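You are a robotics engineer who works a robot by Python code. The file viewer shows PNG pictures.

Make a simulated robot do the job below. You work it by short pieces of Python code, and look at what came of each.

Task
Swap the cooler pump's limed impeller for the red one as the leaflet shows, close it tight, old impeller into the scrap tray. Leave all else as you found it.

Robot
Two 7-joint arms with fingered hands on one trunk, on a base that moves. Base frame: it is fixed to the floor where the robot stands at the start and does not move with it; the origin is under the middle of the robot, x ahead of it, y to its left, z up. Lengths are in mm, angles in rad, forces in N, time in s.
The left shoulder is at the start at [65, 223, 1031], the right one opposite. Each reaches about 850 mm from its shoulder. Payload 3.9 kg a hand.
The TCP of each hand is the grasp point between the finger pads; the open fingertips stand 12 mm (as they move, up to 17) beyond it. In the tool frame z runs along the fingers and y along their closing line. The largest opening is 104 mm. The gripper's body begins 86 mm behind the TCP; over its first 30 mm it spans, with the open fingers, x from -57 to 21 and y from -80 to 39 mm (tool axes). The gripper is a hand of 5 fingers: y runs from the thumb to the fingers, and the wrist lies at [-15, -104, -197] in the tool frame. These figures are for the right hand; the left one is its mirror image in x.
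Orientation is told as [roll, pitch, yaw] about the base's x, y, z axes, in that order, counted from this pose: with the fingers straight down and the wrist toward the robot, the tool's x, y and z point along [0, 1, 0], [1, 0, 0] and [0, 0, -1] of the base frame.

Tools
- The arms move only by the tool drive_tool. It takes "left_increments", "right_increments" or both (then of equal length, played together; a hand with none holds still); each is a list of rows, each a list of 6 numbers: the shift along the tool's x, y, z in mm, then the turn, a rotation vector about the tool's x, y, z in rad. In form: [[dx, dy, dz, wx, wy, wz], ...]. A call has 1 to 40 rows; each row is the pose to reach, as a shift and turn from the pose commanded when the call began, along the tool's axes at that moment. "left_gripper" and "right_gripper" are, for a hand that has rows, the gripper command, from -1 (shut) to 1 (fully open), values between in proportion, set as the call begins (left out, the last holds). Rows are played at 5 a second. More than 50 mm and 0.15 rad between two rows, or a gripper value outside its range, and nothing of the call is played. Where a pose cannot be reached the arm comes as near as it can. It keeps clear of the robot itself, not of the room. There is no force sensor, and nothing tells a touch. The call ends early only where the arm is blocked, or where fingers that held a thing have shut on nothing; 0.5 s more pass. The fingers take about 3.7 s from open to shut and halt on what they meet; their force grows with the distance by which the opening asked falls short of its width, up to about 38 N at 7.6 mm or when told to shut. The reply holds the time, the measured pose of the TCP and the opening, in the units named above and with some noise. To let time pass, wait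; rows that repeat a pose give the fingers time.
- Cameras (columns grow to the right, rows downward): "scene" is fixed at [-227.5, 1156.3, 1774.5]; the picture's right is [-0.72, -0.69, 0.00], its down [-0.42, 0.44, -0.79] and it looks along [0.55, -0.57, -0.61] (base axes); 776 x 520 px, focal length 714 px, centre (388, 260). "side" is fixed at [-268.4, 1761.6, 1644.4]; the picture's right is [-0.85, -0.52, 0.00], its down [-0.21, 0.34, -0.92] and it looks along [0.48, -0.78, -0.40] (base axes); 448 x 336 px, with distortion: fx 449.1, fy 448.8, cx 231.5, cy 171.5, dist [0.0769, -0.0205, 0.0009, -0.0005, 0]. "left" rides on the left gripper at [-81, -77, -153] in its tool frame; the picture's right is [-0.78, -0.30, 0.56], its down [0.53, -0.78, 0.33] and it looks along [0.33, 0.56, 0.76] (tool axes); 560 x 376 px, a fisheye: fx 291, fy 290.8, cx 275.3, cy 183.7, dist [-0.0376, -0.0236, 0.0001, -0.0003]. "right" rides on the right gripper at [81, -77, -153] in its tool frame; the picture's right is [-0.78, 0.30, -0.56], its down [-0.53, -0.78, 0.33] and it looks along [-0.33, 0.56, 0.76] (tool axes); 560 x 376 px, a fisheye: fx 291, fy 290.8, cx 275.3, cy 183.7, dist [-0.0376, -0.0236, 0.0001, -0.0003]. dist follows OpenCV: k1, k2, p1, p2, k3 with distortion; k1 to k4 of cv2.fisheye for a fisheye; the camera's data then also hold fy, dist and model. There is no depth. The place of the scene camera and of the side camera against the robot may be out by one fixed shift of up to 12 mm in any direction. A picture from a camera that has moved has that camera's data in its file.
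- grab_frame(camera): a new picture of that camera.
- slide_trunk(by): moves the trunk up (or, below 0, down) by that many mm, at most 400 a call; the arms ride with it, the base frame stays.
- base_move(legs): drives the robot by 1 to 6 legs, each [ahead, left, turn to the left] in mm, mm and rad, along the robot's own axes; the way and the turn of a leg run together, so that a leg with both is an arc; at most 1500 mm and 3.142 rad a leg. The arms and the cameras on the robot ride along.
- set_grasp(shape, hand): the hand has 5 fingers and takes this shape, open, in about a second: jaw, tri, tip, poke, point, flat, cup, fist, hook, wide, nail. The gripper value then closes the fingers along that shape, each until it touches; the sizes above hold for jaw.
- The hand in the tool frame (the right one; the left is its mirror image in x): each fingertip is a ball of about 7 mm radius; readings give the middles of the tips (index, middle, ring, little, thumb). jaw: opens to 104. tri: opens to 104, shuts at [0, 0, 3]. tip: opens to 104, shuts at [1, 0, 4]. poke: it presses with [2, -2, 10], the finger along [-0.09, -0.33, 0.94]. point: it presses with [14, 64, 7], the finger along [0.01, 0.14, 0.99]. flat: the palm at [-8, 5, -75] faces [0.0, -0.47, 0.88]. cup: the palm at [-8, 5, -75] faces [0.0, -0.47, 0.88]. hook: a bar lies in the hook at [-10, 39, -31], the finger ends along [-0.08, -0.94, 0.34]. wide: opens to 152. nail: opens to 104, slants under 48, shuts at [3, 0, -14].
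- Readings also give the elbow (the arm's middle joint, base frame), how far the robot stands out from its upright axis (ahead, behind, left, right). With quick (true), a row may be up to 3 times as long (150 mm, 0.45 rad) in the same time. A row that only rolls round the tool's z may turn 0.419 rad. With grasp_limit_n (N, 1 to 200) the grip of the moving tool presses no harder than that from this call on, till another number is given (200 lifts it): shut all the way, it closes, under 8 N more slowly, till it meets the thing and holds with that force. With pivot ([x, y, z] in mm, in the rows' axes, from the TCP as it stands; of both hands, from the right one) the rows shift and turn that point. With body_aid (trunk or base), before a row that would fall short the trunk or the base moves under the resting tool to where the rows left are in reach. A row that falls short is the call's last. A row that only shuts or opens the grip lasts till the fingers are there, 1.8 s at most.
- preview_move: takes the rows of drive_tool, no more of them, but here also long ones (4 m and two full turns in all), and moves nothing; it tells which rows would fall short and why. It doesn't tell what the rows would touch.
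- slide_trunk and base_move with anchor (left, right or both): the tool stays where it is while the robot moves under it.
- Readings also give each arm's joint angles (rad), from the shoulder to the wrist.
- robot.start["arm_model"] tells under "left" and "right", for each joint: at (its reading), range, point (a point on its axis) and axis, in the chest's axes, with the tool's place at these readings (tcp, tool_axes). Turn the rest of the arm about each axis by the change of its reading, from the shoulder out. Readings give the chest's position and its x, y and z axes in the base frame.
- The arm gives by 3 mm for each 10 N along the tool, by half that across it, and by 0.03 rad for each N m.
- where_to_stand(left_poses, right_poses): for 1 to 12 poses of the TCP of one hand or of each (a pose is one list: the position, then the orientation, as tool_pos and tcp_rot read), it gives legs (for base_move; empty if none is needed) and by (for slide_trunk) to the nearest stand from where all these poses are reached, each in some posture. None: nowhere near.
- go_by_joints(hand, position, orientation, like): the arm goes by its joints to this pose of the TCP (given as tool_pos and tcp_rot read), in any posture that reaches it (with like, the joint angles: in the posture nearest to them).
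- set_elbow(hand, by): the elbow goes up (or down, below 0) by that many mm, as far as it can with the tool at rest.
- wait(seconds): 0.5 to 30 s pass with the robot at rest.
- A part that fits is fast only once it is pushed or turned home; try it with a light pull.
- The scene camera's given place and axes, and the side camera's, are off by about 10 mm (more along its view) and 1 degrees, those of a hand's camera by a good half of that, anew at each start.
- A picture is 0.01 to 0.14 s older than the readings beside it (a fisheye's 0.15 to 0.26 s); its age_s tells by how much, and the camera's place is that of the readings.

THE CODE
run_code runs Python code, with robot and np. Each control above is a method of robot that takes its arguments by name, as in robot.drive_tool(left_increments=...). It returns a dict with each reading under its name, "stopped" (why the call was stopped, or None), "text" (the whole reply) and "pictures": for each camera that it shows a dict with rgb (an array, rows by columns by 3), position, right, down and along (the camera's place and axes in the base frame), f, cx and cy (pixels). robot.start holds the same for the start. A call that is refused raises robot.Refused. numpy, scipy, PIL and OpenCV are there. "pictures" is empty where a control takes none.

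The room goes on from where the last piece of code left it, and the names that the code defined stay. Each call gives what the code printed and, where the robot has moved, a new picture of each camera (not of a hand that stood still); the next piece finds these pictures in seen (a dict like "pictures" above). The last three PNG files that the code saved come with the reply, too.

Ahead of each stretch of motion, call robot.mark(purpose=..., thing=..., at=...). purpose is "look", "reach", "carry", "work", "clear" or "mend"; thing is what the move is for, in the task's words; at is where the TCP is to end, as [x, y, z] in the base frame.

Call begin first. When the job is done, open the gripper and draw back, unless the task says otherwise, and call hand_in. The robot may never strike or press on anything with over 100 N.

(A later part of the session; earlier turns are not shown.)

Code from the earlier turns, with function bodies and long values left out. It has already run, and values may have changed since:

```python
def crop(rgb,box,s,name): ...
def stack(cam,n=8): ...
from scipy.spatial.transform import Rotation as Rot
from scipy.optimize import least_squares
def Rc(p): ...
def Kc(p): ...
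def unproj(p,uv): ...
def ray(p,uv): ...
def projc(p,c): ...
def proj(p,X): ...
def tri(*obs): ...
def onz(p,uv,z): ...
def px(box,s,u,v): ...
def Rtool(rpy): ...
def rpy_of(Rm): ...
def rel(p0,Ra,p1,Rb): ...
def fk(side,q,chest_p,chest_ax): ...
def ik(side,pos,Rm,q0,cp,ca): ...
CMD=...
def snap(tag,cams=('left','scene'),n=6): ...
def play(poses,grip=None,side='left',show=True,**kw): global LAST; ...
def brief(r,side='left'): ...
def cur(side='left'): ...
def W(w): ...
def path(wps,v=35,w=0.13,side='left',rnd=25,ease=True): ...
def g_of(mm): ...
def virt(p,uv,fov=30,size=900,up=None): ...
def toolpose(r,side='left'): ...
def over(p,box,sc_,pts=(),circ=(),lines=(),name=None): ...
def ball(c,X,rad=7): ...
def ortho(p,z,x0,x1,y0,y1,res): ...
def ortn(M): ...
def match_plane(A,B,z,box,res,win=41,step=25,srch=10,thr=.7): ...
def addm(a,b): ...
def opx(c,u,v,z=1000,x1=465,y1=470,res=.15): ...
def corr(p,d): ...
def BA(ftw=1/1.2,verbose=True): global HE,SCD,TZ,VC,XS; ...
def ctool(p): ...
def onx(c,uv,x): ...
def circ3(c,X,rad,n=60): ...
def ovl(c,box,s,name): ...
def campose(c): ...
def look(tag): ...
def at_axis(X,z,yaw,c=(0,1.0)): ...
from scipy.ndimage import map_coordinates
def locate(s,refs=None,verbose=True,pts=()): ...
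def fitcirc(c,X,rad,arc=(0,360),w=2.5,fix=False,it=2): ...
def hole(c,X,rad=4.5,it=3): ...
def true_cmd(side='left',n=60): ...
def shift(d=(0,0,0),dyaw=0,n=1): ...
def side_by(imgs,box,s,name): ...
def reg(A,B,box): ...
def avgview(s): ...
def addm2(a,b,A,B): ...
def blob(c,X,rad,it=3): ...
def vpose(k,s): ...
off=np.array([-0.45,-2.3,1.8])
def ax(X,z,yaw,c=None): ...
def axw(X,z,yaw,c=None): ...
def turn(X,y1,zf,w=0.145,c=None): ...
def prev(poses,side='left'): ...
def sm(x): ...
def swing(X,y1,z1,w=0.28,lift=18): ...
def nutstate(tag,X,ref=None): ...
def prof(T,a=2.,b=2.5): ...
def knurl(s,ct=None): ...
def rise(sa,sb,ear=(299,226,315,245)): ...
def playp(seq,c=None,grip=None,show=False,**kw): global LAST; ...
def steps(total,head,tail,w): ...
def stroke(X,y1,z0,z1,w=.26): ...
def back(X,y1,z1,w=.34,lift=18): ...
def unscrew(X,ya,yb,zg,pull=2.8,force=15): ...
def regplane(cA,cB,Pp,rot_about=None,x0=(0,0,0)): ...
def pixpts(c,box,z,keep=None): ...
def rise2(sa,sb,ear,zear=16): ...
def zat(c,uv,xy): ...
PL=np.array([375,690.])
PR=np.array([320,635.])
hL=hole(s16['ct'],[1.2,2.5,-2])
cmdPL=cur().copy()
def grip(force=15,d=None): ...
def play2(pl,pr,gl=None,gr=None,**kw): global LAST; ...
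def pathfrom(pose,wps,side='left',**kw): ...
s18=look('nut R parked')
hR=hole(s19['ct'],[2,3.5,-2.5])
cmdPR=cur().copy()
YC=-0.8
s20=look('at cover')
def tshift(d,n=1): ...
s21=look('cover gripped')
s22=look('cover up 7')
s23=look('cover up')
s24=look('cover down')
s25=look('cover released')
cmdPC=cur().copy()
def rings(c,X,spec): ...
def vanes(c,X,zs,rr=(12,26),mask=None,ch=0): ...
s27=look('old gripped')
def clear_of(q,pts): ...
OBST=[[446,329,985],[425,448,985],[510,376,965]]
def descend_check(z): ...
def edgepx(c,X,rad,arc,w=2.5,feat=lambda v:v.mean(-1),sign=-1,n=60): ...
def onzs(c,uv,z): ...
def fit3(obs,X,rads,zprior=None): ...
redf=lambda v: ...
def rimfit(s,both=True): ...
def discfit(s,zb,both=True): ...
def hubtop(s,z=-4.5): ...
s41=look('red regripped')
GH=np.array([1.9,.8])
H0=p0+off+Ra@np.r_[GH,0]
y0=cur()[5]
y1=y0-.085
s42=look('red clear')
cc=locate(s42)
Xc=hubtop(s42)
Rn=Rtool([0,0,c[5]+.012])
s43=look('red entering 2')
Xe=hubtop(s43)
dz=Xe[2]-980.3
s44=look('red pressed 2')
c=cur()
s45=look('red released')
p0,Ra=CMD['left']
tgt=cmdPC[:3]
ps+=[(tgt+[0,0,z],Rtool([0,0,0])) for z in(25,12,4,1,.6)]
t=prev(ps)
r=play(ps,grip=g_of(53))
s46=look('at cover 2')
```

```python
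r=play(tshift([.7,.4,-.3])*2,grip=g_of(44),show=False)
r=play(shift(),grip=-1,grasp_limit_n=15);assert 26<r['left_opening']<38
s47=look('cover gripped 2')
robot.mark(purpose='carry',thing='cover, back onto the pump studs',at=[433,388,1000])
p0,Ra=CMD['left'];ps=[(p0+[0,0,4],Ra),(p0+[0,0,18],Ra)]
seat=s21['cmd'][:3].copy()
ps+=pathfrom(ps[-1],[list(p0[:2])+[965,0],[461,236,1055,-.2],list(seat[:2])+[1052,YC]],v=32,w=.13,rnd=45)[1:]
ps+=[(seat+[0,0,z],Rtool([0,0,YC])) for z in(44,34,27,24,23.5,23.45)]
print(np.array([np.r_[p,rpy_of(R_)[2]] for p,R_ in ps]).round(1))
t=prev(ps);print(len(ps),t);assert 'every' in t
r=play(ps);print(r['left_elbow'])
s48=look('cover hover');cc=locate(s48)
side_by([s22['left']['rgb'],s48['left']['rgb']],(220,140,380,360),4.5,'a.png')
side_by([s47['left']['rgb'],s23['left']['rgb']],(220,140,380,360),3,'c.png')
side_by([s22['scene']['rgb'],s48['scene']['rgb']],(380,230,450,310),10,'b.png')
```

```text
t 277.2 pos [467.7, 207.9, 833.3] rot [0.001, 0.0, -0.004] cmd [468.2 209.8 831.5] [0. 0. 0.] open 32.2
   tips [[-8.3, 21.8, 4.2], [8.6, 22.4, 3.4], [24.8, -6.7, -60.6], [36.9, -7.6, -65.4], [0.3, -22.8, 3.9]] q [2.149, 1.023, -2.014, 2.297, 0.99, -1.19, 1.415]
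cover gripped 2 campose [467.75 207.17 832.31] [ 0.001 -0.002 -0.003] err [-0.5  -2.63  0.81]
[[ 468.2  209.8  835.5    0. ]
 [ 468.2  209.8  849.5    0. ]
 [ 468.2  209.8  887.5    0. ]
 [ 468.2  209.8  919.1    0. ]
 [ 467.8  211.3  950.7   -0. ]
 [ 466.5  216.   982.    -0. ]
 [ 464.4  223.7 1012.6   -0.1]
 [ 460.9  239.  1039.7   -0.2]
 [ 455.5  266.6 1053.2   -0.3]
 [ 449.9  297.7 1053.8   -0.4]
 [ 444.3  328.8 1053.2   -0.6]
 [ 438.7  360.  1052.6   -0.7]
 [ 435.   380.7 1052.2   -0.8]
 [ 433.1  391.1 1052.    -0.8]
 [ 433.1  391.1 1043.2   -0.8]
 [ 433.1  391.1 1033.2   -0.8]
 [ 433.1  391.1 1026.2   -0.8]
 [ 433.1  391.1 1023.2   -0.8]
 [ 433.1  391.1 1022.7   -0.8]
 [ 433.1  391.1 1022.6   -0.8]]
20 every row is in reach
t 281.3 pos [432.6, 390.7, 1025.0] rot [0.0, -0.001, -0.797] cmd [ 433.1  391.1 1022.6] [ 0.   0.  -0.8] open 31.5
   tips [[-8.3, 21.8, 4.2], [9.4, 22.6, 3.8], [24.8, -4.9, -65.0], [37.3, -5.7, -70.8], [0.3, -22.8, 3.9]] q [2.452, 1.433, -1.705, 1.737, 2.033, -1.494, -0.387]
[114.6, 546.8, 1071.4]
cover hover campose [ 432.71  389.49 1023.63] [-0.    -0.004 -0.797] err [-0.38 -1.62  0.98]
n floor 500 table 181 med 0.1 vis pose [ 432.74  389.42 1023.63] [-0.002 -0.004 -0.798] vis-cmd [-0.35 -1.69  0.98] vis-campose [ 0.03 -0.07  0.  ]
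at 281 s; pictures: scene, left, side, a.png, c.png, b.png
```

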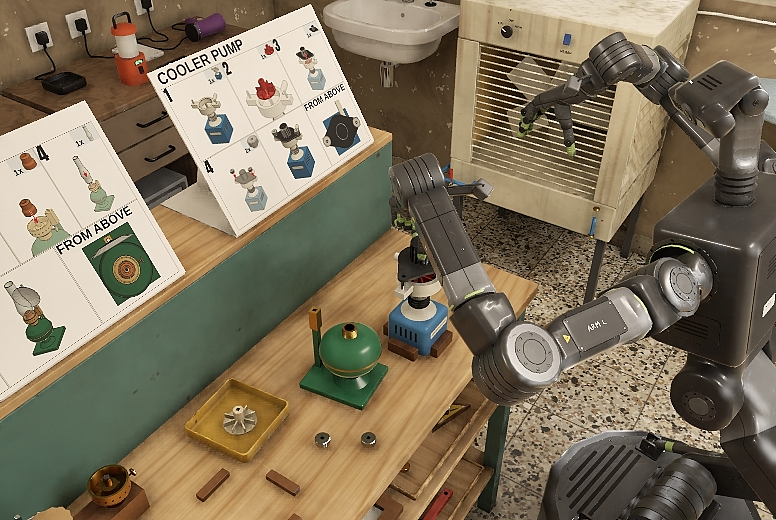

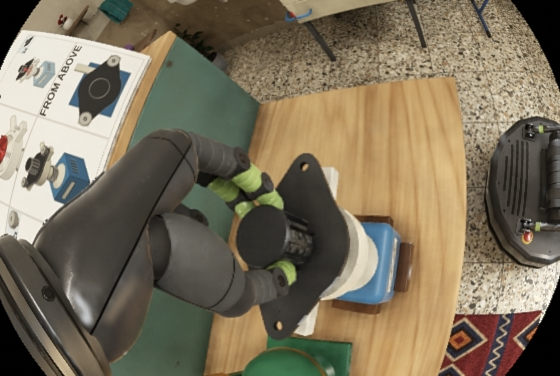

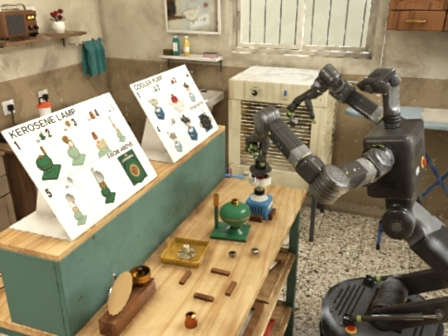

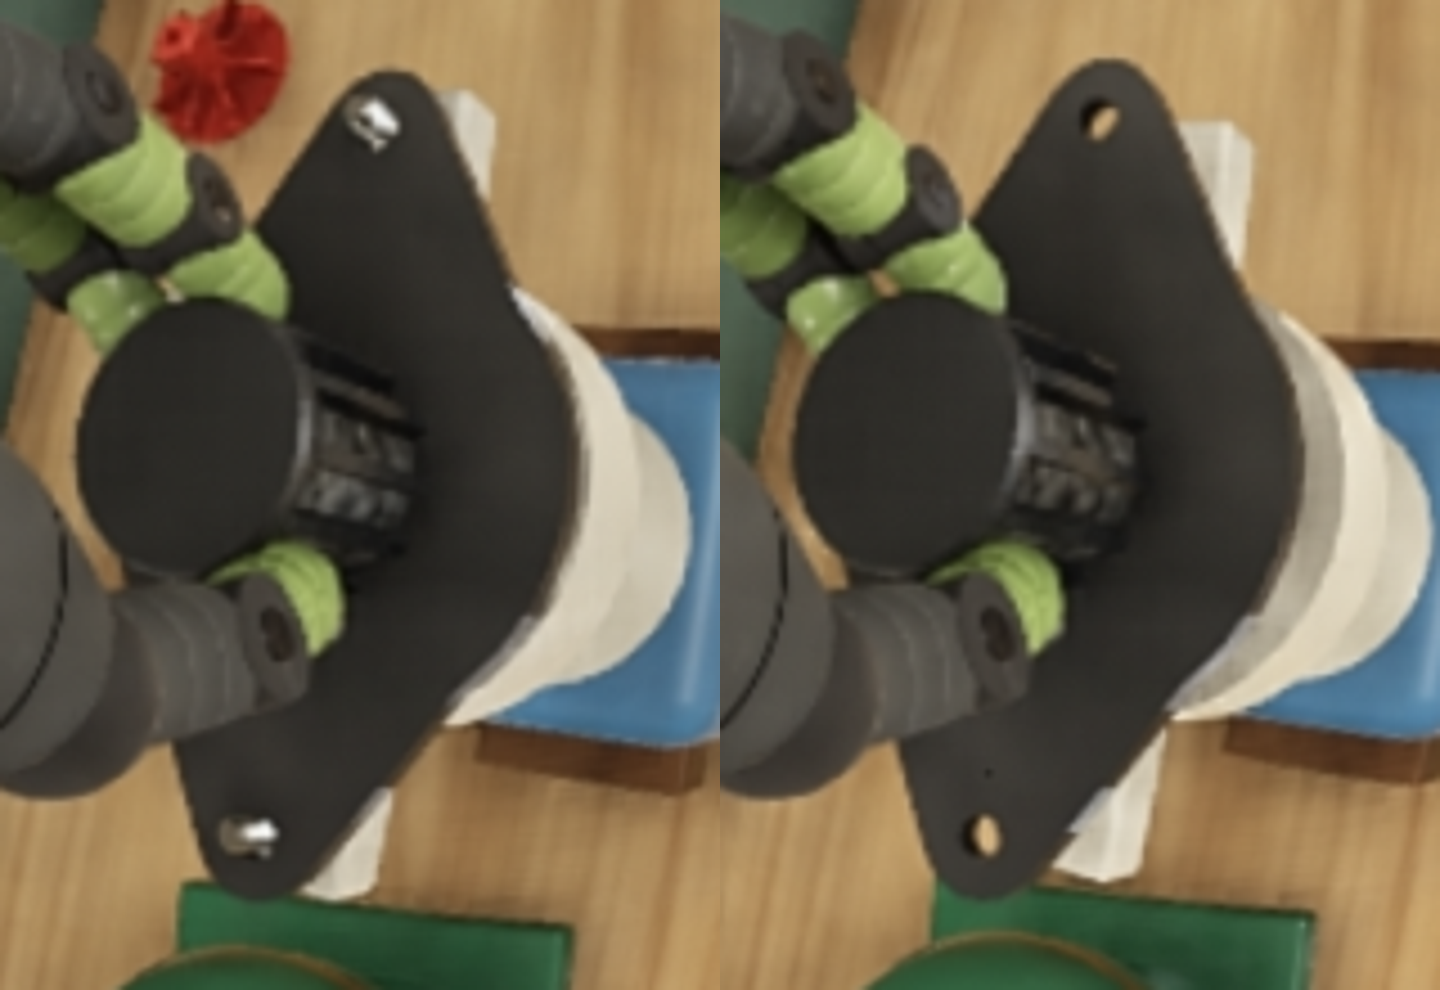

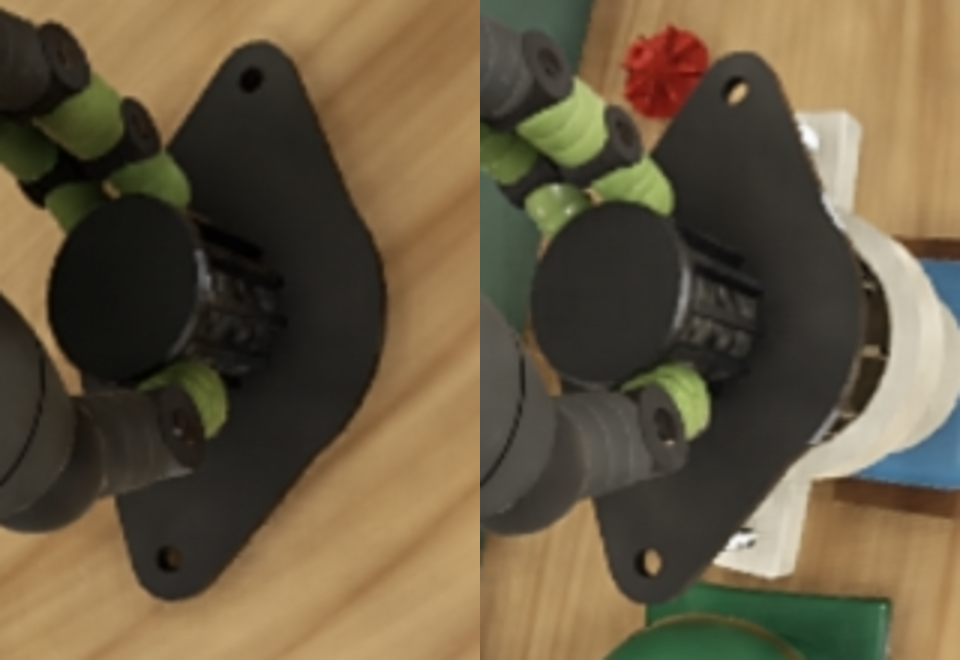

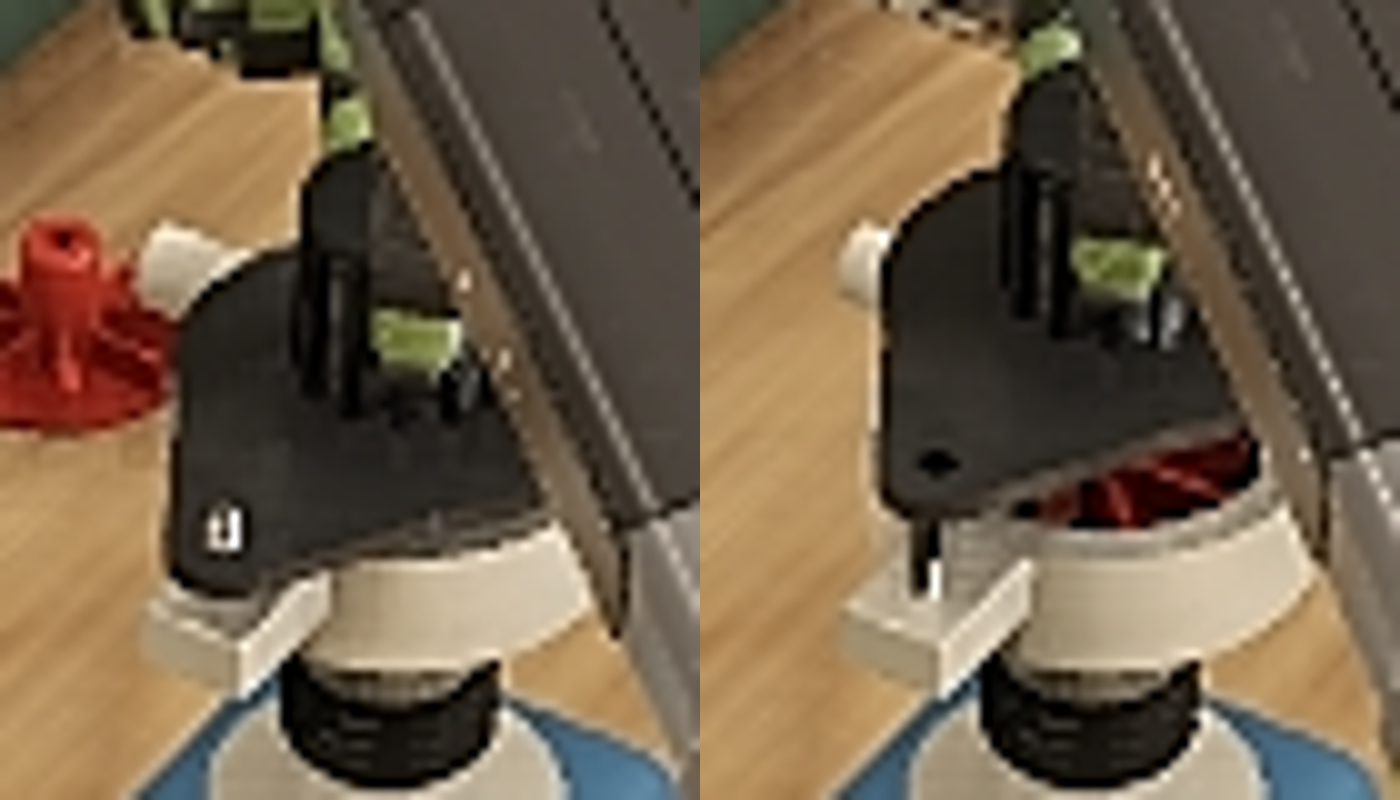

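```python
from scipy.spatial import ConvexHull
def plate_pts(Rb,rs,n=240):
    t=np.linspace(0,2*np.pi,720,endpoint=False);cs=np.c_[np.cos(t),np.sin(t)]
    Pp=np.vstack([Rb*cs,rs*cs+[0,60],rs*cs-[0,60]]);H=Pp[ConvexHull(Pp).vertices];k=H[:,0].argmax();H=np.roll(H,-k,0);H=np.vstack([H,H[:1]])
    s=np.r_[0,np.cumsum(np.linalg.norm(np.diff(H,axis=0),axis=1))];ss=np.linspace(0,s[-1],n,endpoint=False)
    Q=np.c_[np.interp(ss,s,H[:,0]),np.interp(ss,s,H[:,1])];T=np.roll(Q,-1,0)-np.roll(Q,1,0);N=np.c_[T[:,1],-T[:,0]];return Q,N/np.linalg.norm(N,axis=1)[:,None]
def cover_model(x,c,shape):
    Q,N=plate_pts(shape[0],shape[1]);Rm=Rot.from_euler('xyz',np.array(x[3:6])*.01).as_matrix();cl=Rm.T@(c['position']-x[:3])
    z=np.where(((cl[:2]-Q)*N).sum(1)>0,0,shape[2]);Pl=np.c_[Q,z];Nl=np.c_[N,0*z]
    a=np.arctan2(-cl[1],-cl[0])+np.linspace(-1.3,1.3,40);cs=np.c_[np.cos(a),np.sin(a),0*a]
    Pl=np.vstack([Pl,cs*shape[3]+[0,0,42.5]]);Nl=np.vstack([Nl,cs])
    uv=proj(c,Pl@Rm.T+x[:3]);tv=proj(c,(Pl+.1*np.cross([0,0,1],Nl))@Rm.T+x[:3])-uv;nv=proj(c,(Pl+.1*Nl)@Rm.T+x[:3])-uv
    n2=np.c_[tv[:,1],-tv[:,0]];n2/=np.linalg.norm(n2,axis=1)[:,None];n2*=np.sign((n2*nv).sum(1))[:,None];return uv,n2
def fit_cover(s,x0,shape,free=False,w=3.5):
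    x=np.array(x0,float);shape=np.array(shape,float)
    for it in range(3):
        obs=[]
        for c in(s['cv'],s['sc']):
            uv,n2=cover_model(x,c,shape);d=np.linspace(-w,w,57);Pp=uv[:,None]+d[None,:,None]*n2[:,None]
            rgb=np.stack([map_coordinates(c['rgb'][...,k].astype(float),[Pp[...,1],Pp[...,0]],order=1) for k in range(3)],-1);v=rgb.mean(-1)
            lo=v[:,:8].mean(1);hi=v[:,-8:].mean(1);o=rgb[:,-8:].mean(1)
            m=(lo<75)&(hi>105)&(o[:,0]>o[:,1]);mid=(lo+hi)/2
            k=np.array([np.argmax(v[i]>mid[i]) for i in range(len(v))]);m&=k>0
            e=np.array([np.interp(mid[i],v[i,max(k[i]-1,0):k[i]+1],d[max(k[i]-1,0):k[i]+1]) for i in range(len(v))])
            obs.append((c,m,uv+e[:,None]*n2,n2))
        def f(y):
            xx=y[:6];sh=y[6:] if free else shape
            res=[((cover_model(xx,c,sh)[0]-E)*n2).sum(1)[m] for c,m,E,n2 in obs]
            if free: res.append(np.r_[(xx[2]-966.7)*3,xx[3:5]*5])
            return np.concatenate(res)
        o=least_squares(f,np.r_[x,shape] if free else x,loss='soft_l1',f_scale=.25,diff_step=None,jac=lambda y:np.stack([(f(y+e)-f(y-e))/.1 for e in np.eye(len(y))*.05],1))
        x=o.x[:6];shape=o.x[6:] if free else shape;w=2.5
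    Rm=Rot.from_euler('xyz',x[3:]*.01).as_matrix();hl=np.array([x[:3]+Rm@[0,60,0],x[:3]+Rm@[0,-60,0]])
    print(s['tag'],x.round(2),shape.round(2),'n',[int(m.sum()) for _,m,_,_ in obs],'med',np.median(abs(o.fun)).round(2),'holes',hl.round(2).tolist());return x,shape,hl
x20,SH,H20=fit_cover(s20,[435.3,388,966.7,0,0,18],[41.7,10.5,4,19.7],True)
x21,_,H21=fit_cover(s21,x20,SH);x22,_,H22=fit_cover(s22,x20+[0,0,6.4,0,0,0],SH)
x48,_,H48=fit_cover(s48,x20+[0,0,24,0,0,0],SH)
print('pump moved',[reg(s22['scene']['rgb'],s48['scene']['rgb'],b)[0] for b in((393,292,404,300),(390,320,430,345))])
```

```text
at cover [435.1  388.37 967.28   0.01   0.    19.59] [41.47 10.34  5.29 19.32] n [184, 119] med 0.25 holes [[423.42, 447.22, 967.28], [446.78, 329.52, 967.28]]
cover gripped [434.09 388.71 967.62  -0.17  -0.6   18.66] [41.47 10.34  5.29 19.32] n [159, 119] med 0.23 holes [[422.97, 447.67, 967.52], [445.22, 329.75, 967.72]]
cover up 7 [433.98 389.01 973.91   0.29  -2.53  18.48] [41.47 10.34  5.29 19.32] n [153, 119] med 0.31 holes [[422.95, 447.98, 974.08], [445.01, 330.03, 973.73]]
cover hover [432.69 388.61 993.2   -0.85  -0.92  19.24] [41.47 10.34  5.29 19.32] n [147, 99] med 0.19 holes [[421.22, 447.51, 992.7], [444.16, 329.72, 993.71]]
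pump moved [array([-0.03,  0.23]), array([ 0.01, -0.03])]
at 281 s; pictures: none, as the robot has not moved
```

```python
c=cur();Rn=Rtool([0,0,c[5]-.01])
r=play([(c[:3]+d,Rn) for d in([1.2,-.2,-1.5],[2.1,-.3,-4],[2.1,-.3,-5.2],[2.1,-.3,-5.25])])
s49=look('cover hover 2');cc=locate(s49);x49,_,H49=fit_cover(s49,x48+[2,0,-5,0,0,-1],SH)
HT=np.array([[424.0,447.3],[445.8,329.3]]);print(HT-H49[:,:2])
side_by([s48['left']['rgb'],s49['left']['rgb']],(220,140,380,360),4.5,'a.png')
side_by([s48['scene']['rgb'],s49['scene']['rgb']],(385,255,430,305),15,'b.png')
```

```text
t 282.2 pos [433.8, 389.3, 1018.8] rot [-0.003, -0.003, -0.806] cmd [ 435.2  390.8 1017.4] [ 0.    0.   -0.81] open 31.5
   tips [[-8.3, 21.8, 4.2], [9.4, 22.6, 3.8], [24.8, -4.9, -65.0], [37.3, -5.7, -70.8], [0.3, -22.8, 3.9]] q [2.438, 1.435, -1.709, 1.738, 2.035, -1.484, -0.4]
cover hover 2 campose [ 434.33  387.51 1018.64] [-0.    -0.005 -0.806] err [-0.86 -3.3   1.24]
n floor 504 table 191 med 0.11 vis pose [ 434.91  388.65 1018.88] [-0.004 -0.003 -0.807] vis-cmd [-0.28 -2.16  1.48] vis-campose [0.58 1.14 0.24]
cover hover 2 [434.42 387.84 988.75  -0.66   0.2   18.68] [41.47 10.34  5.29 19.32] n [147, 88] med 0.24 holes [[423.28, 446.8, 988.36], [445.57, 328.89, 989.15]]
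[[0.717 0.502]
 [0.235 0.413]]
at 282 s; pictures: scene, left, side, a.png, b.png
```

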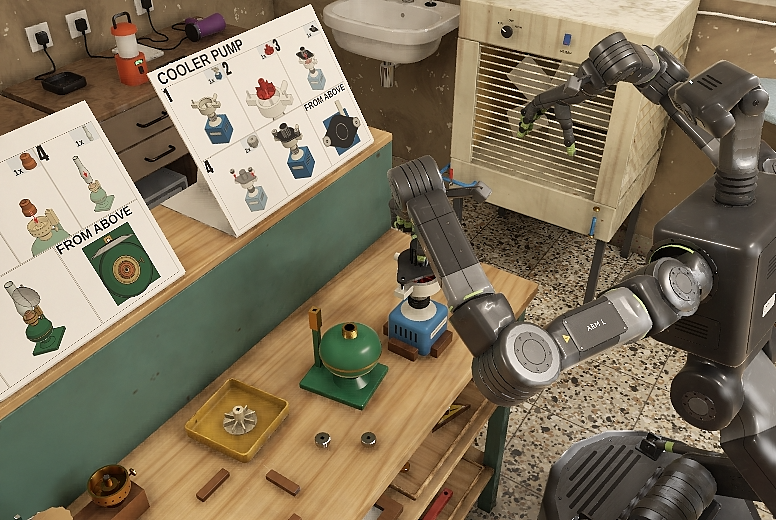

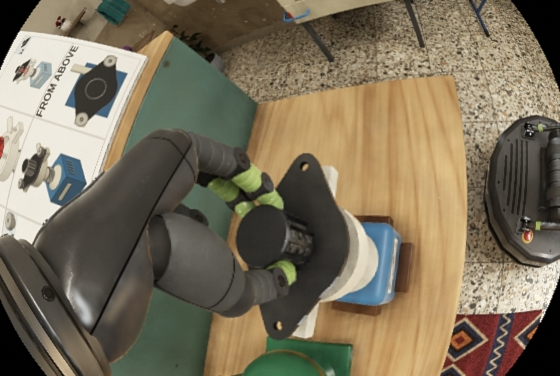

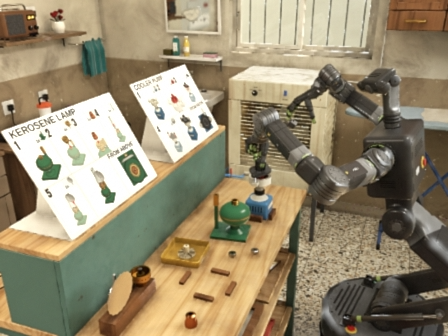

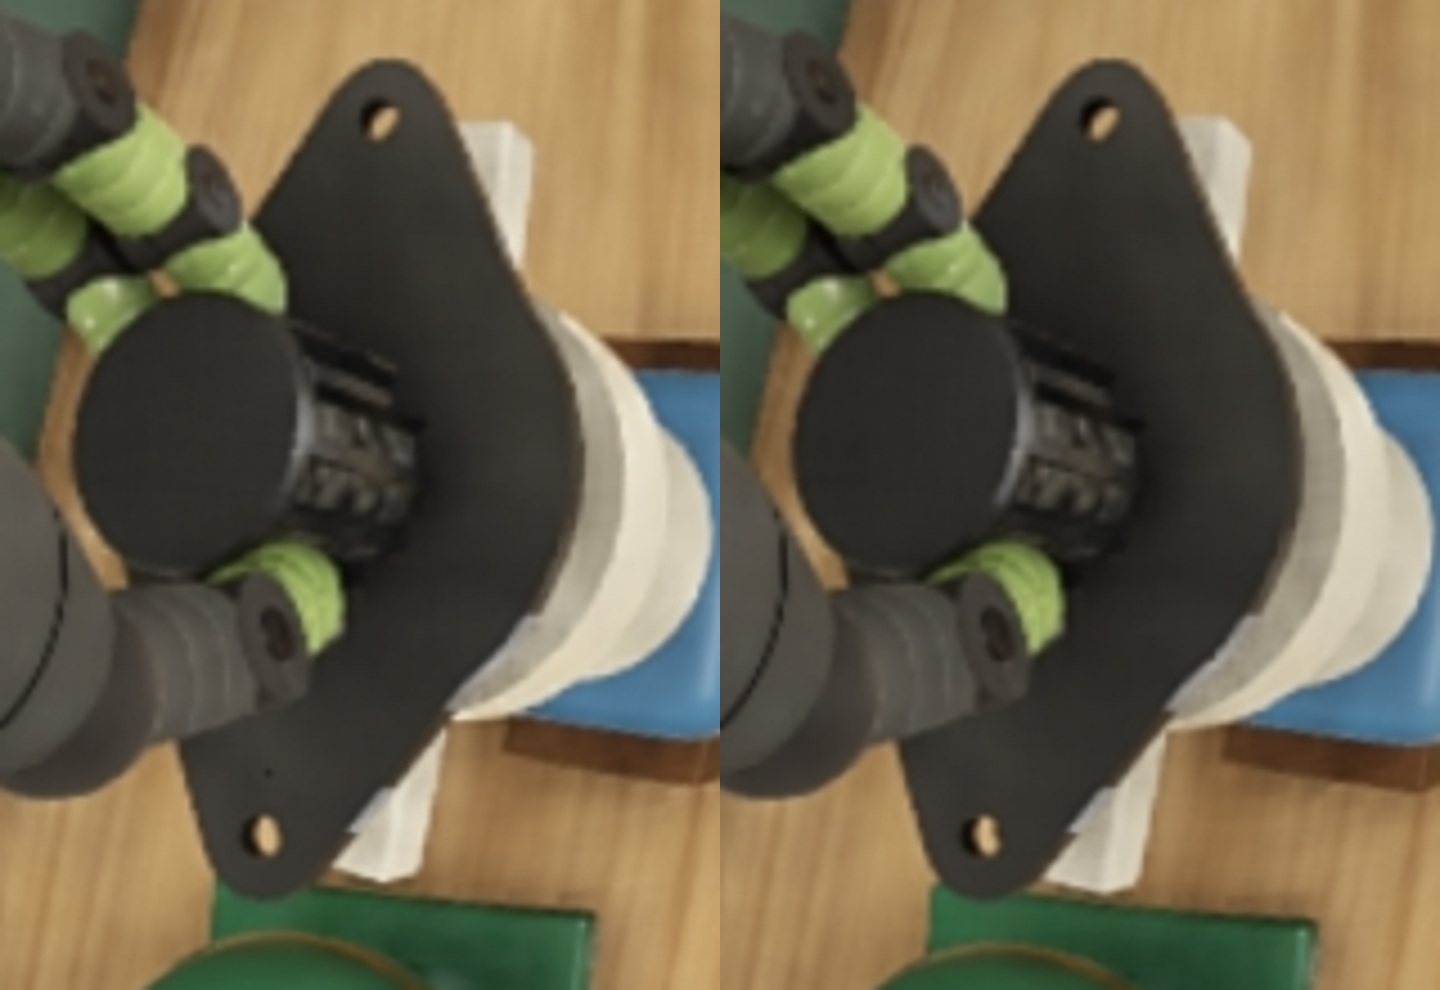

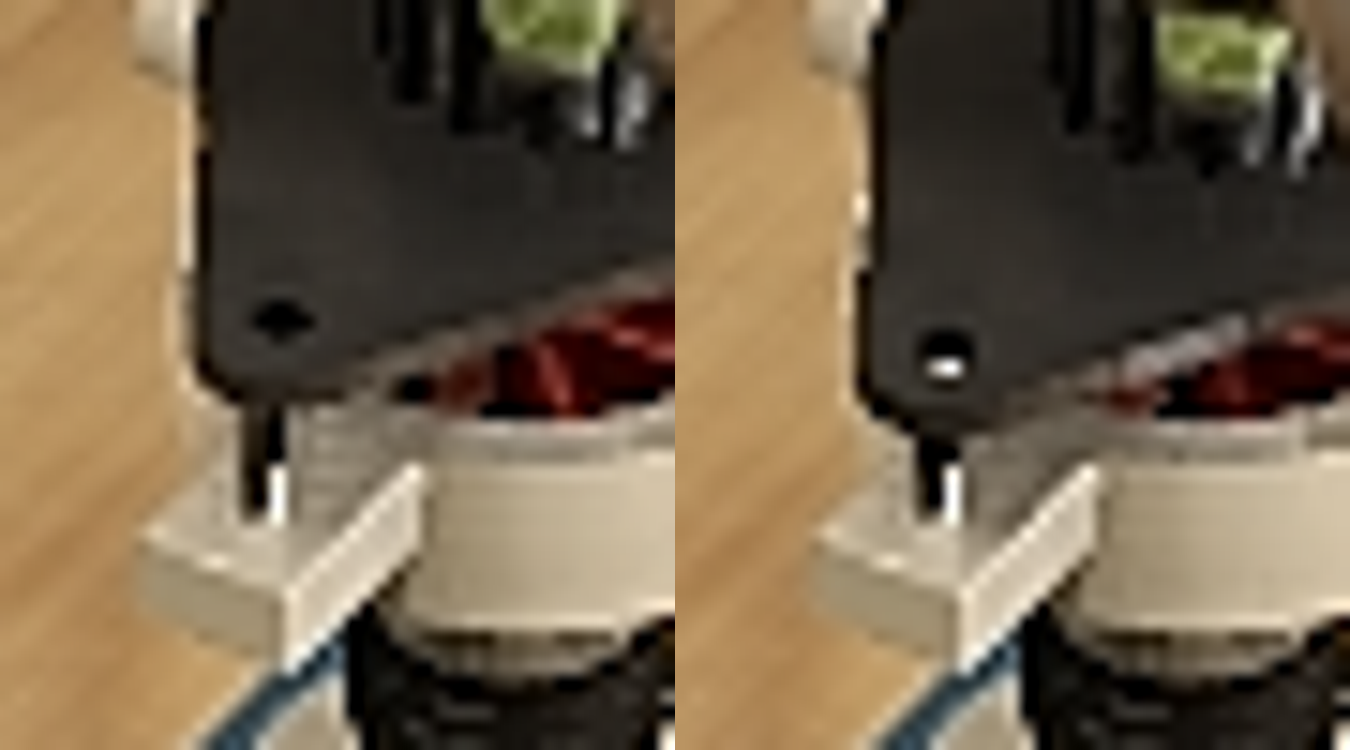

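```python
c=cur()
r=play([(c[:3]+[.5,.45,-z],Rn) for z in(.8,2.2,4,6,7,7.05)])
s50=look('cover entering');cc=locate(s50);x50,_,H50=fit_cover(s50,x49+[.5,.4,-6.5,0,0,0],SH)
side_by([s49['left']['rgb'],s50['left']['rgb']],(220,140,380,360),4.5,'a.png')
side_by([s49['scene']['rgb'],s50['scene']['rgb']],(385,255,430,305),15,'b.png')
```

```text
t 283.5 pos [435.7, 389.2, 1010.8] rot [-0.002, -0.005, -0.806] cmd [ 435.7  391.3 1010.4] [ 0.    0.   -0.81] open 31.4
   tips [[-8.3, 21.8, 4.2], [8.3, 22.3, 4.4], [24.7, -3.9, -65.1], [37.3, -5.7, -70.8], [0.3, -22.8, 3.9]] q [2.423, 1.443, -1.712, 1.749, 2.03, -1.464, -0.407]
cover entering campose [ 435.55  388.44 1011.31] [-0.002 -0.004 -0.806] err [-0.14 -2.82  0.96]
n floor 497 table 191 med 0.11 vis pose [ 435.04  388.86 1011.58] [-0.003 -0.004 -0.806] vis-cmd [-0.65 -2.4   1.23] vis-campose [-0.51  0.42  0.27]
cover entering [434.95 388.12 980.81  -1.51  -0.59  16.18] [41.47 10.34  5.29 19.32] n [173, 105] med 0.24 holes [[425.29, 447.33, 979.91], [444.61, 328.91, 981.72]]
at 284 s; pictures: scene, left, side, a.png, b.png
```

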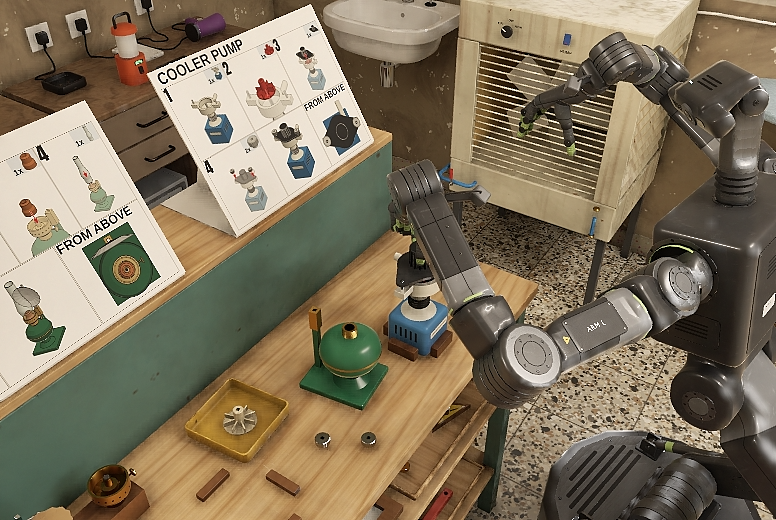

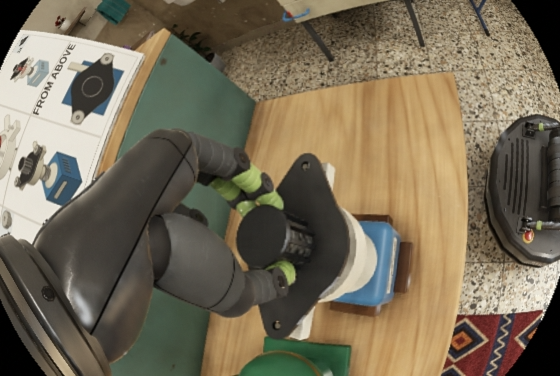

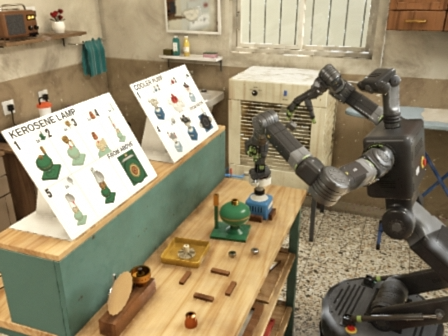

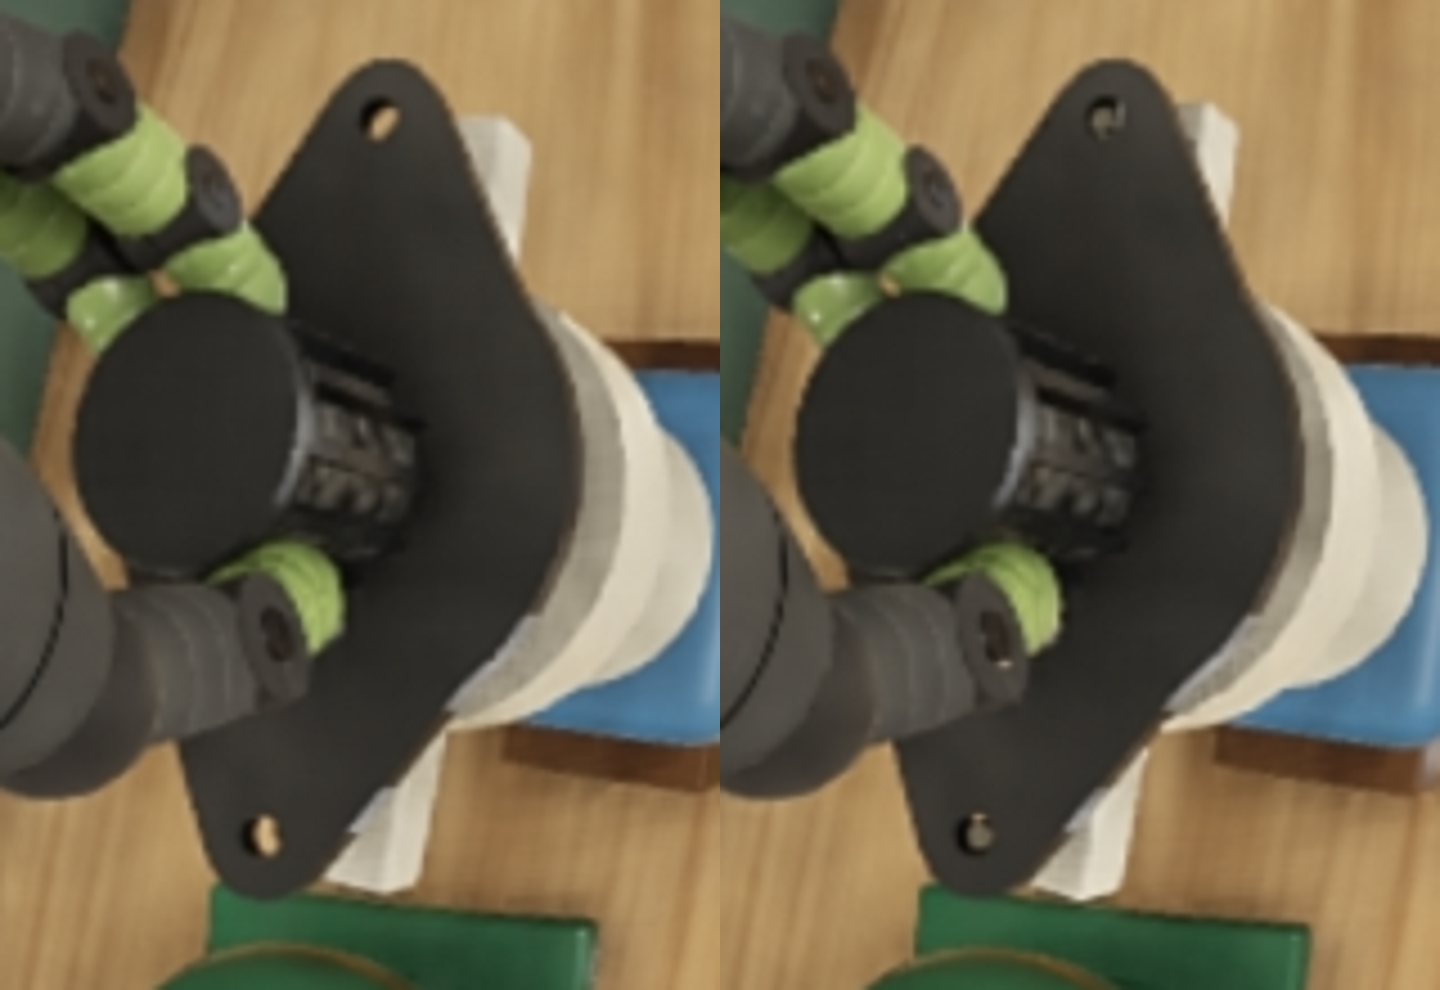

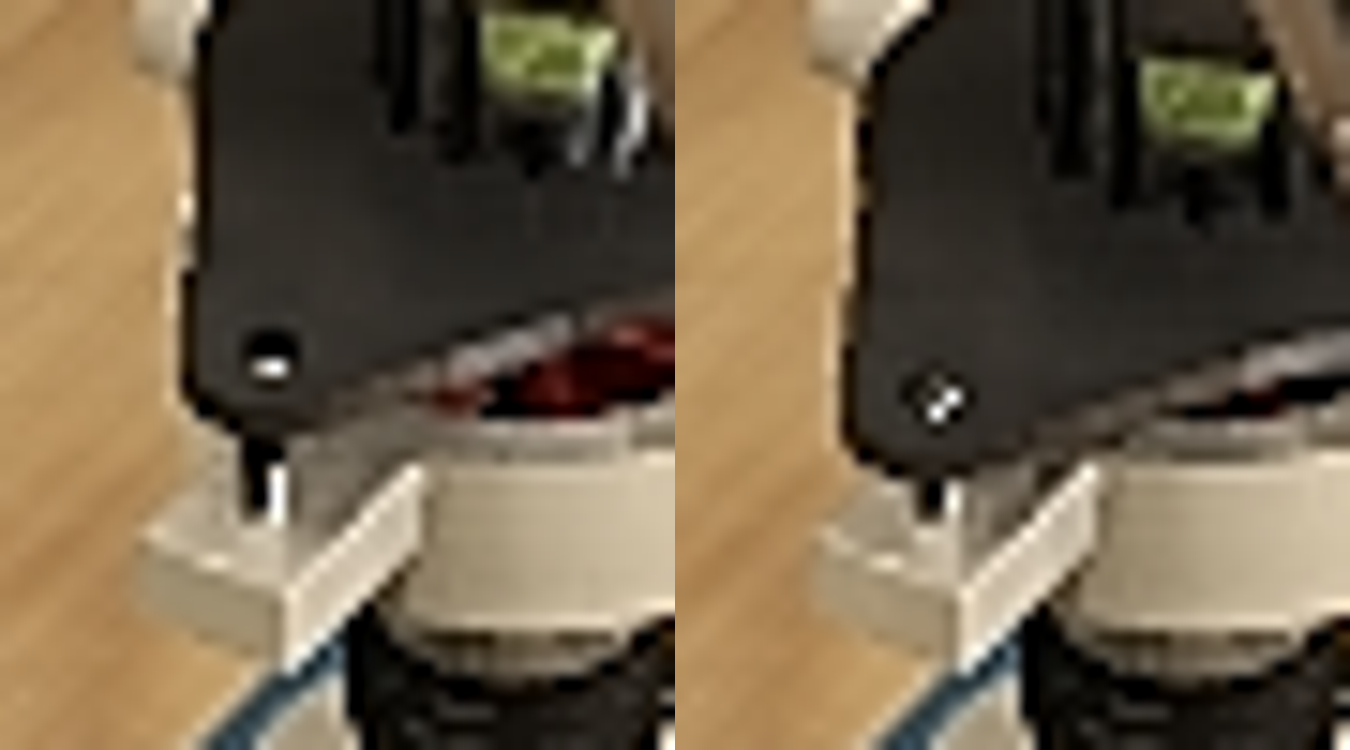

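```python
c=cur();Rn=Rtool([0,0,c[5]+.018])
r=play([(c[:3]+[0,0,-z],Rn) for z in(1.5,5,9,12,14,15.5,16,16.05)])
s51=look('cover seated');cc=locate(s51);x51,_,H51=fit_cover(s51,x20,SH)
side_by([s21['left']['rgb'],s51['left']['rgb']],(220,140,380,360),4.5,'a.png')
side_by([s21['scene']['rgb'],s51['scene']['rgb']],(385,255,445,305),12,'b.png')
for nm,P_,h,cm in(('L',PL,hL,cmdPL),('R',PR,hR,cmdPR)):
    X=cm[:3]+off+Rtool(cm[3:])@h;print(nm,X,hole(s51['sc'],np.r_[X[:2],818]),hole(s20['sc'],np.r_[X[:2],818]))
```

```text
t 285.2 pos [435.2, 390.1, 998.5] rot [-0.003, -0.002, -0.799] cmd [435.7 391.3 994.3] [ 0.     0.    -0.792] open 31.5
   tips [[-8.3, 21.8, 4.2], [8.1, 21.5, 4.0], [24.7, -3.9, -65.1], [37.3, -5.7, -70.8], [0.3, -22.8, 3.9]] q [2.398, 1.464, -1.719, 1.773, 2.016, -1.433, -0.408]
cover seated campose [435.46 387.87 997.12] [-0.004 -0.004 -0.799] err [-0.23 -3.39  2.82]
n floor 470 table 206 med 0.11 vis pose [435.24 388.99 997.44] [-0.004 -0.004 -0.798] vis-cmd [-0.45 -2.27  3.14] vis-campose [-0.22  1.12  0.32]
cover seated [434.64 388.32 967.44   0.2   -0.11  17.86] [41.47 10.34  5.29 19.32] n [157, 133] med 0.22 holes [[423.98, 447.37, 967.56], [445.3, 329.28, 967.32]]
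L [375.48  690.868 817.3  ] [376.892 691.168 818.   ] [376.886 691.173 818.   ]
R [320.969 637.018 817.1  ] [321.656 637.575 818.   ] [321.66 637.56 818.  ]
at 285 s; pictures: scene, left, side, a.png, b.png
```

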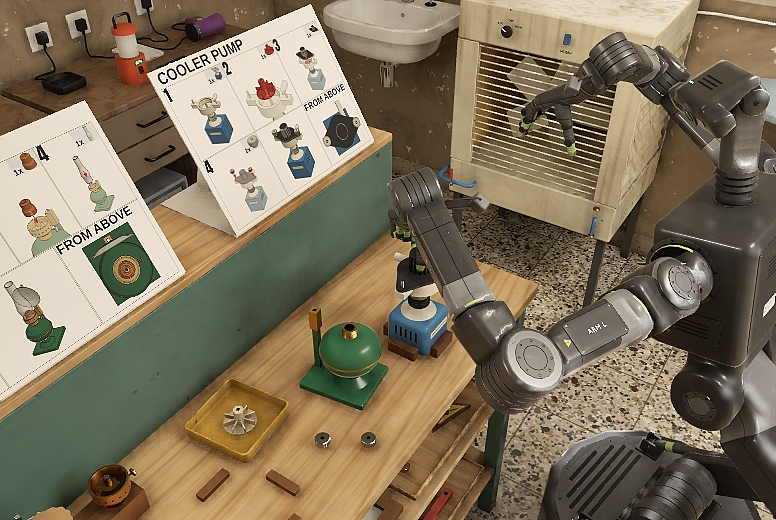

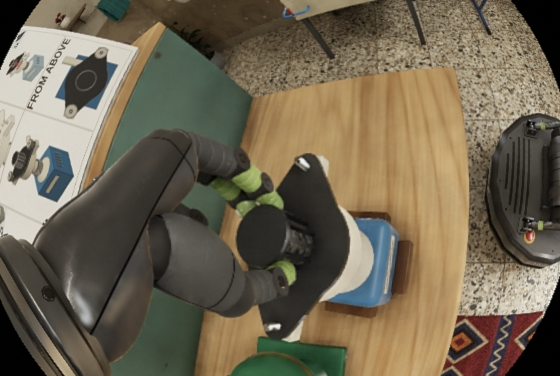

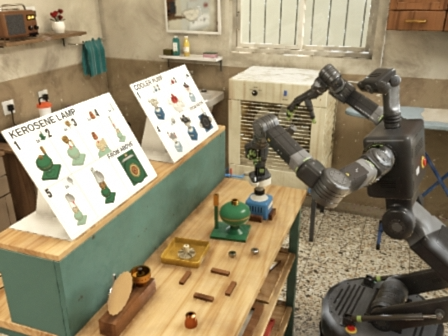

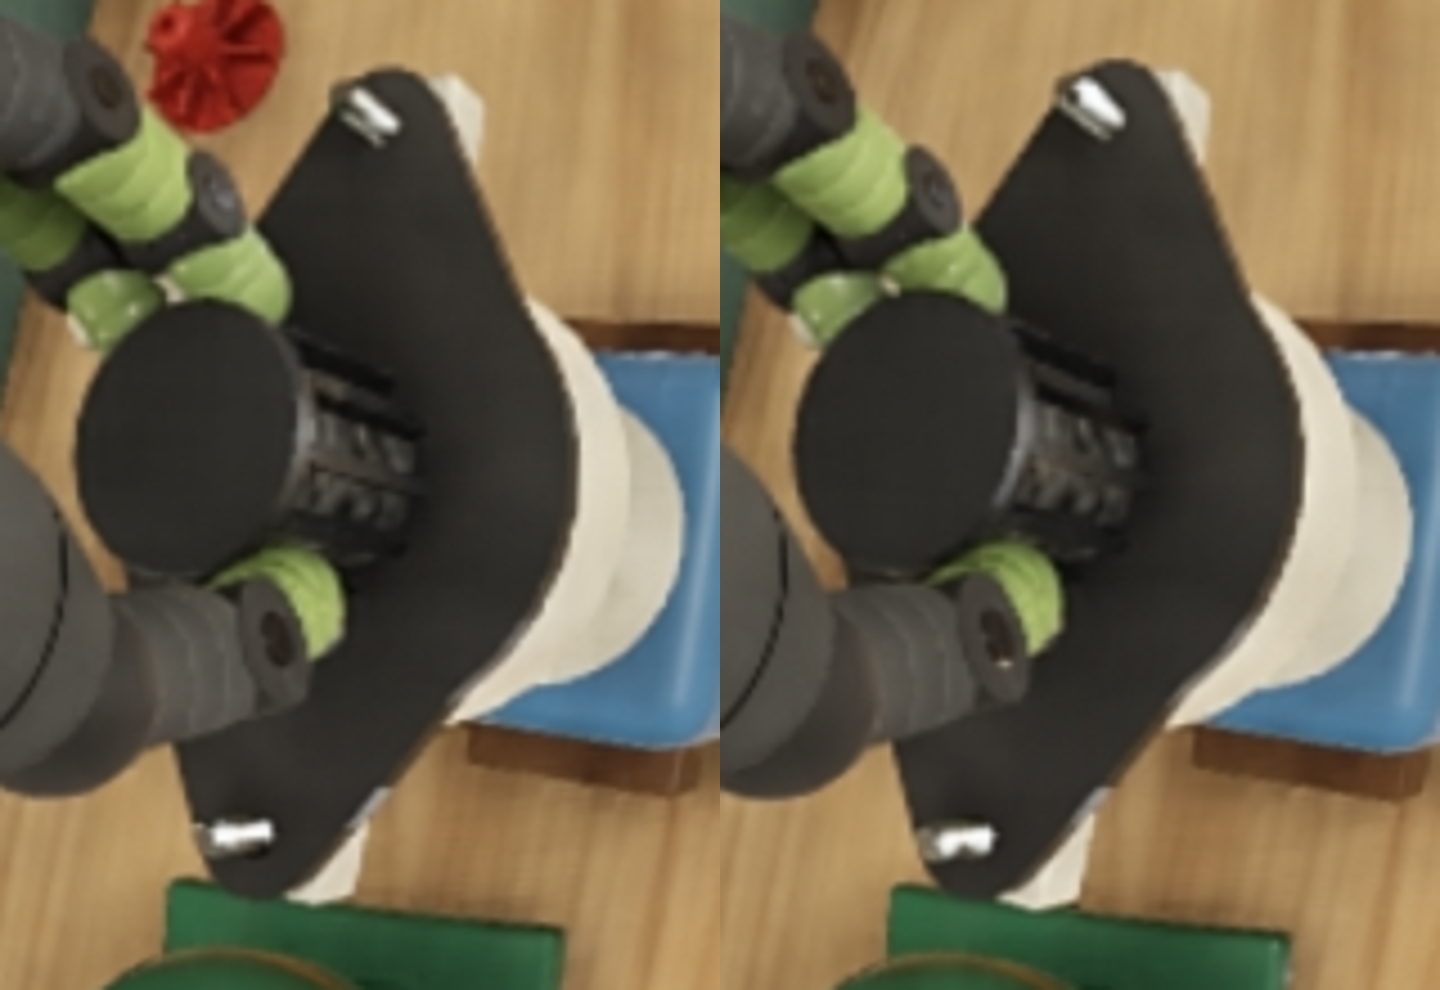

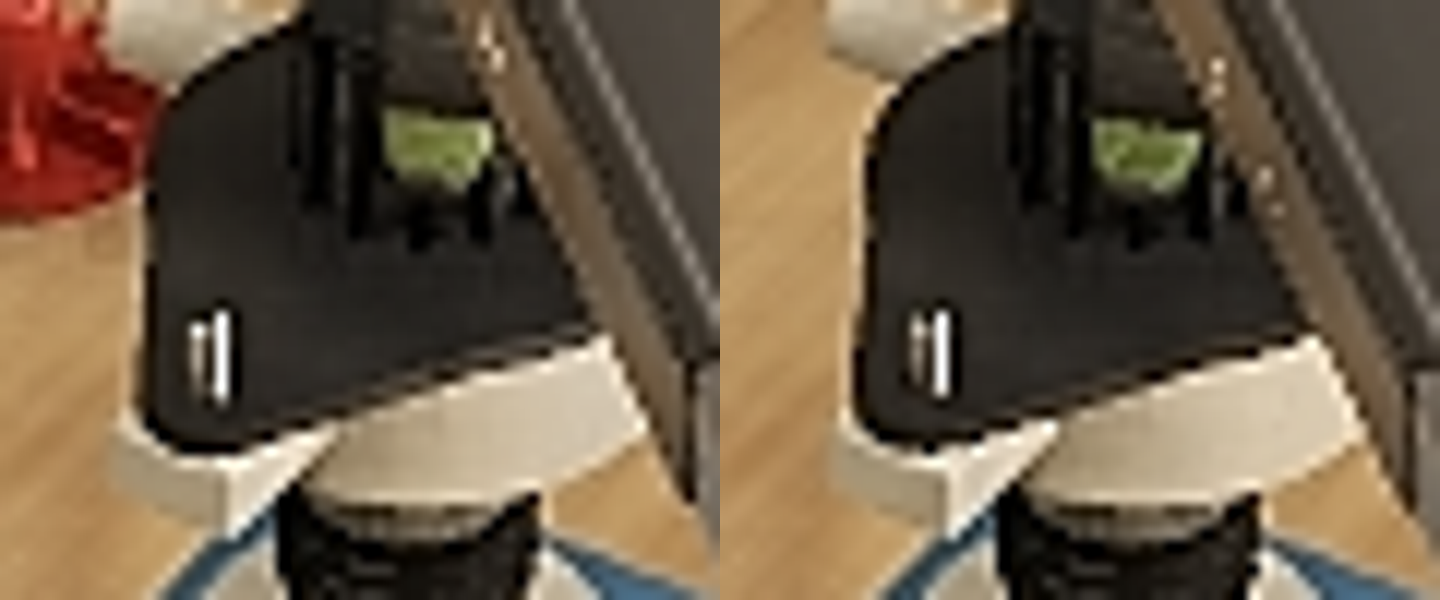

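```python
robot.mark(purpose='clear',thing='cover of the cooler pump',at=[435,389,1045])
c=cur();r=play([(c[:3]+[0,0,z],Rn) for z in(1.5,2.2,2.5,2.8,3.5)],grip=g_of(50),show=False);print(r['left_opening']);assert r['left_opening']>44
s52=look('cover released 2');locate(s52);fit_cover(s52,x20,SH)
robot.mark(purpose='reach',thing='right cover nut, on the bench',at=[320,635,816])
tgt=cmdPR[:3]+Rtool([0,0,.3])@[1.1,2.2,0];tgt[2]=814.9
p0,Ra=CMD['left'];ps=[(p0+[0,0,12],Ra),(p0+[0,0,32],Ra)]
ps+=pathfrom(ps[-1],[[425,410,1050,-.72],[338,545,1012,-.15],list(tgt[:2])+[900,.28],list(tgt[:2])+[855,.3]],v=36,w=.145,rnd=45,ease=False)
ps+=[(tgt+[0,0,z],Rtool([0,0,.3])) for z in(24,11,4,.6,0)]
print(np.array([np.r_[p,rpy_of(R_)[2]] for p,R_ in ps]).round(1))
t=prev(ps);print(len(ps),t);assert 'every' in t
r=play(ps,grip=g_of(39));print(r['left_elbow'])
s53=look('at parked R');zt=(s53['p'][2]+r['left_tool_pos'][2])/2;print(hole(s53['ct'],[1,1.3,zt-818]))
crop(s53['left']['rgb'],(200,150,340,310),6,'a.png');side_by([s18['scene']['rgb'],s53['scene']['rgb']],(385,235,455,310),10,'b.png')
```

```text
50.1
cover released 2 campose [434.73 389.98 997.43] [-0.006 -0.004 -0.797] err [-0.96 -1.28 -0.37]
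n floor 475 table 192 med 0.11 vis pose [434.91 389.89 997.84] [-0.005 -0.004 -0.797] vis-cmd [-0.78 -1.37  0.04] vis-campose [ 0.18 -0.08  0.41]
cover released 2 [434.37 388.13 967.41   0.01  -0.    17.22] [41.47 10.34  5.29 19.32] n [176, 130] med 0.22 holes [[424.09, 447.25, 967.41], [444.65, 329.02, 967.4]]
[[ 435.7  391.3 1009.8   -0.8]
 [ 435.7  391.3 1029.8   -0.8]
 [ 420.8  416.3 1044.8   -0.7]
 [ 402.6  444.7 1040.2   -0.6]
 [ 384.6  472.7 1032.4   -0.5]
 [ 366.6  500.6 1024.5   -0.3]
 [ 349.7  528.5 1014.5   -0.2]
 [ 337.7  554.9  996.6   -0.1]
 [ 331.6  577.8  972.1    0. ]
 [ 327.4  599.3  946.     0.1]
 [ 323.4  620.2  919.3    0.2]
 [ 320.4  635.4  889.     0.3]
 [ 320.1  637.1  855.     0.3]
 [ 320.1  637.1  838.9    0.3]
 [ 320.1  637.1  825.9    0.3]
 [ 320.1  637.1  818.9    0.3]
 [ 320.1  637.1  815.5    0.3]
 [ 320.1  637.1  814.9    0.3]]
18 every row is in reach
t 290.5 pos [319.9, 636.6, 816.1] rot [0.0, 0.0, 0.301] cmd [320.1 637.1 814.9] [0.  0.  0.3] open 39.1
   tips [[-7.9, 26.5, 3.7], [8.9, 25.8, 4.2], [25.6, -6.5, -54.3], [35.4, -7.7, -61.9], [1.6, -27.1, 3.4]] q [2.485, 2.14, -1.923, 1.806, 1.272, -1.267, -0.019]
[-51.3, 508.4, 919.8]
at parked R campose [320.03 635.7  816.92] [ 0.003 -0.002  0.301] err [-0.07 -1.38  2.02]
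[-0.892 -0.229 -1.49 ]
at 291 s; pictures: scene, left, side, a.png, b.png
```

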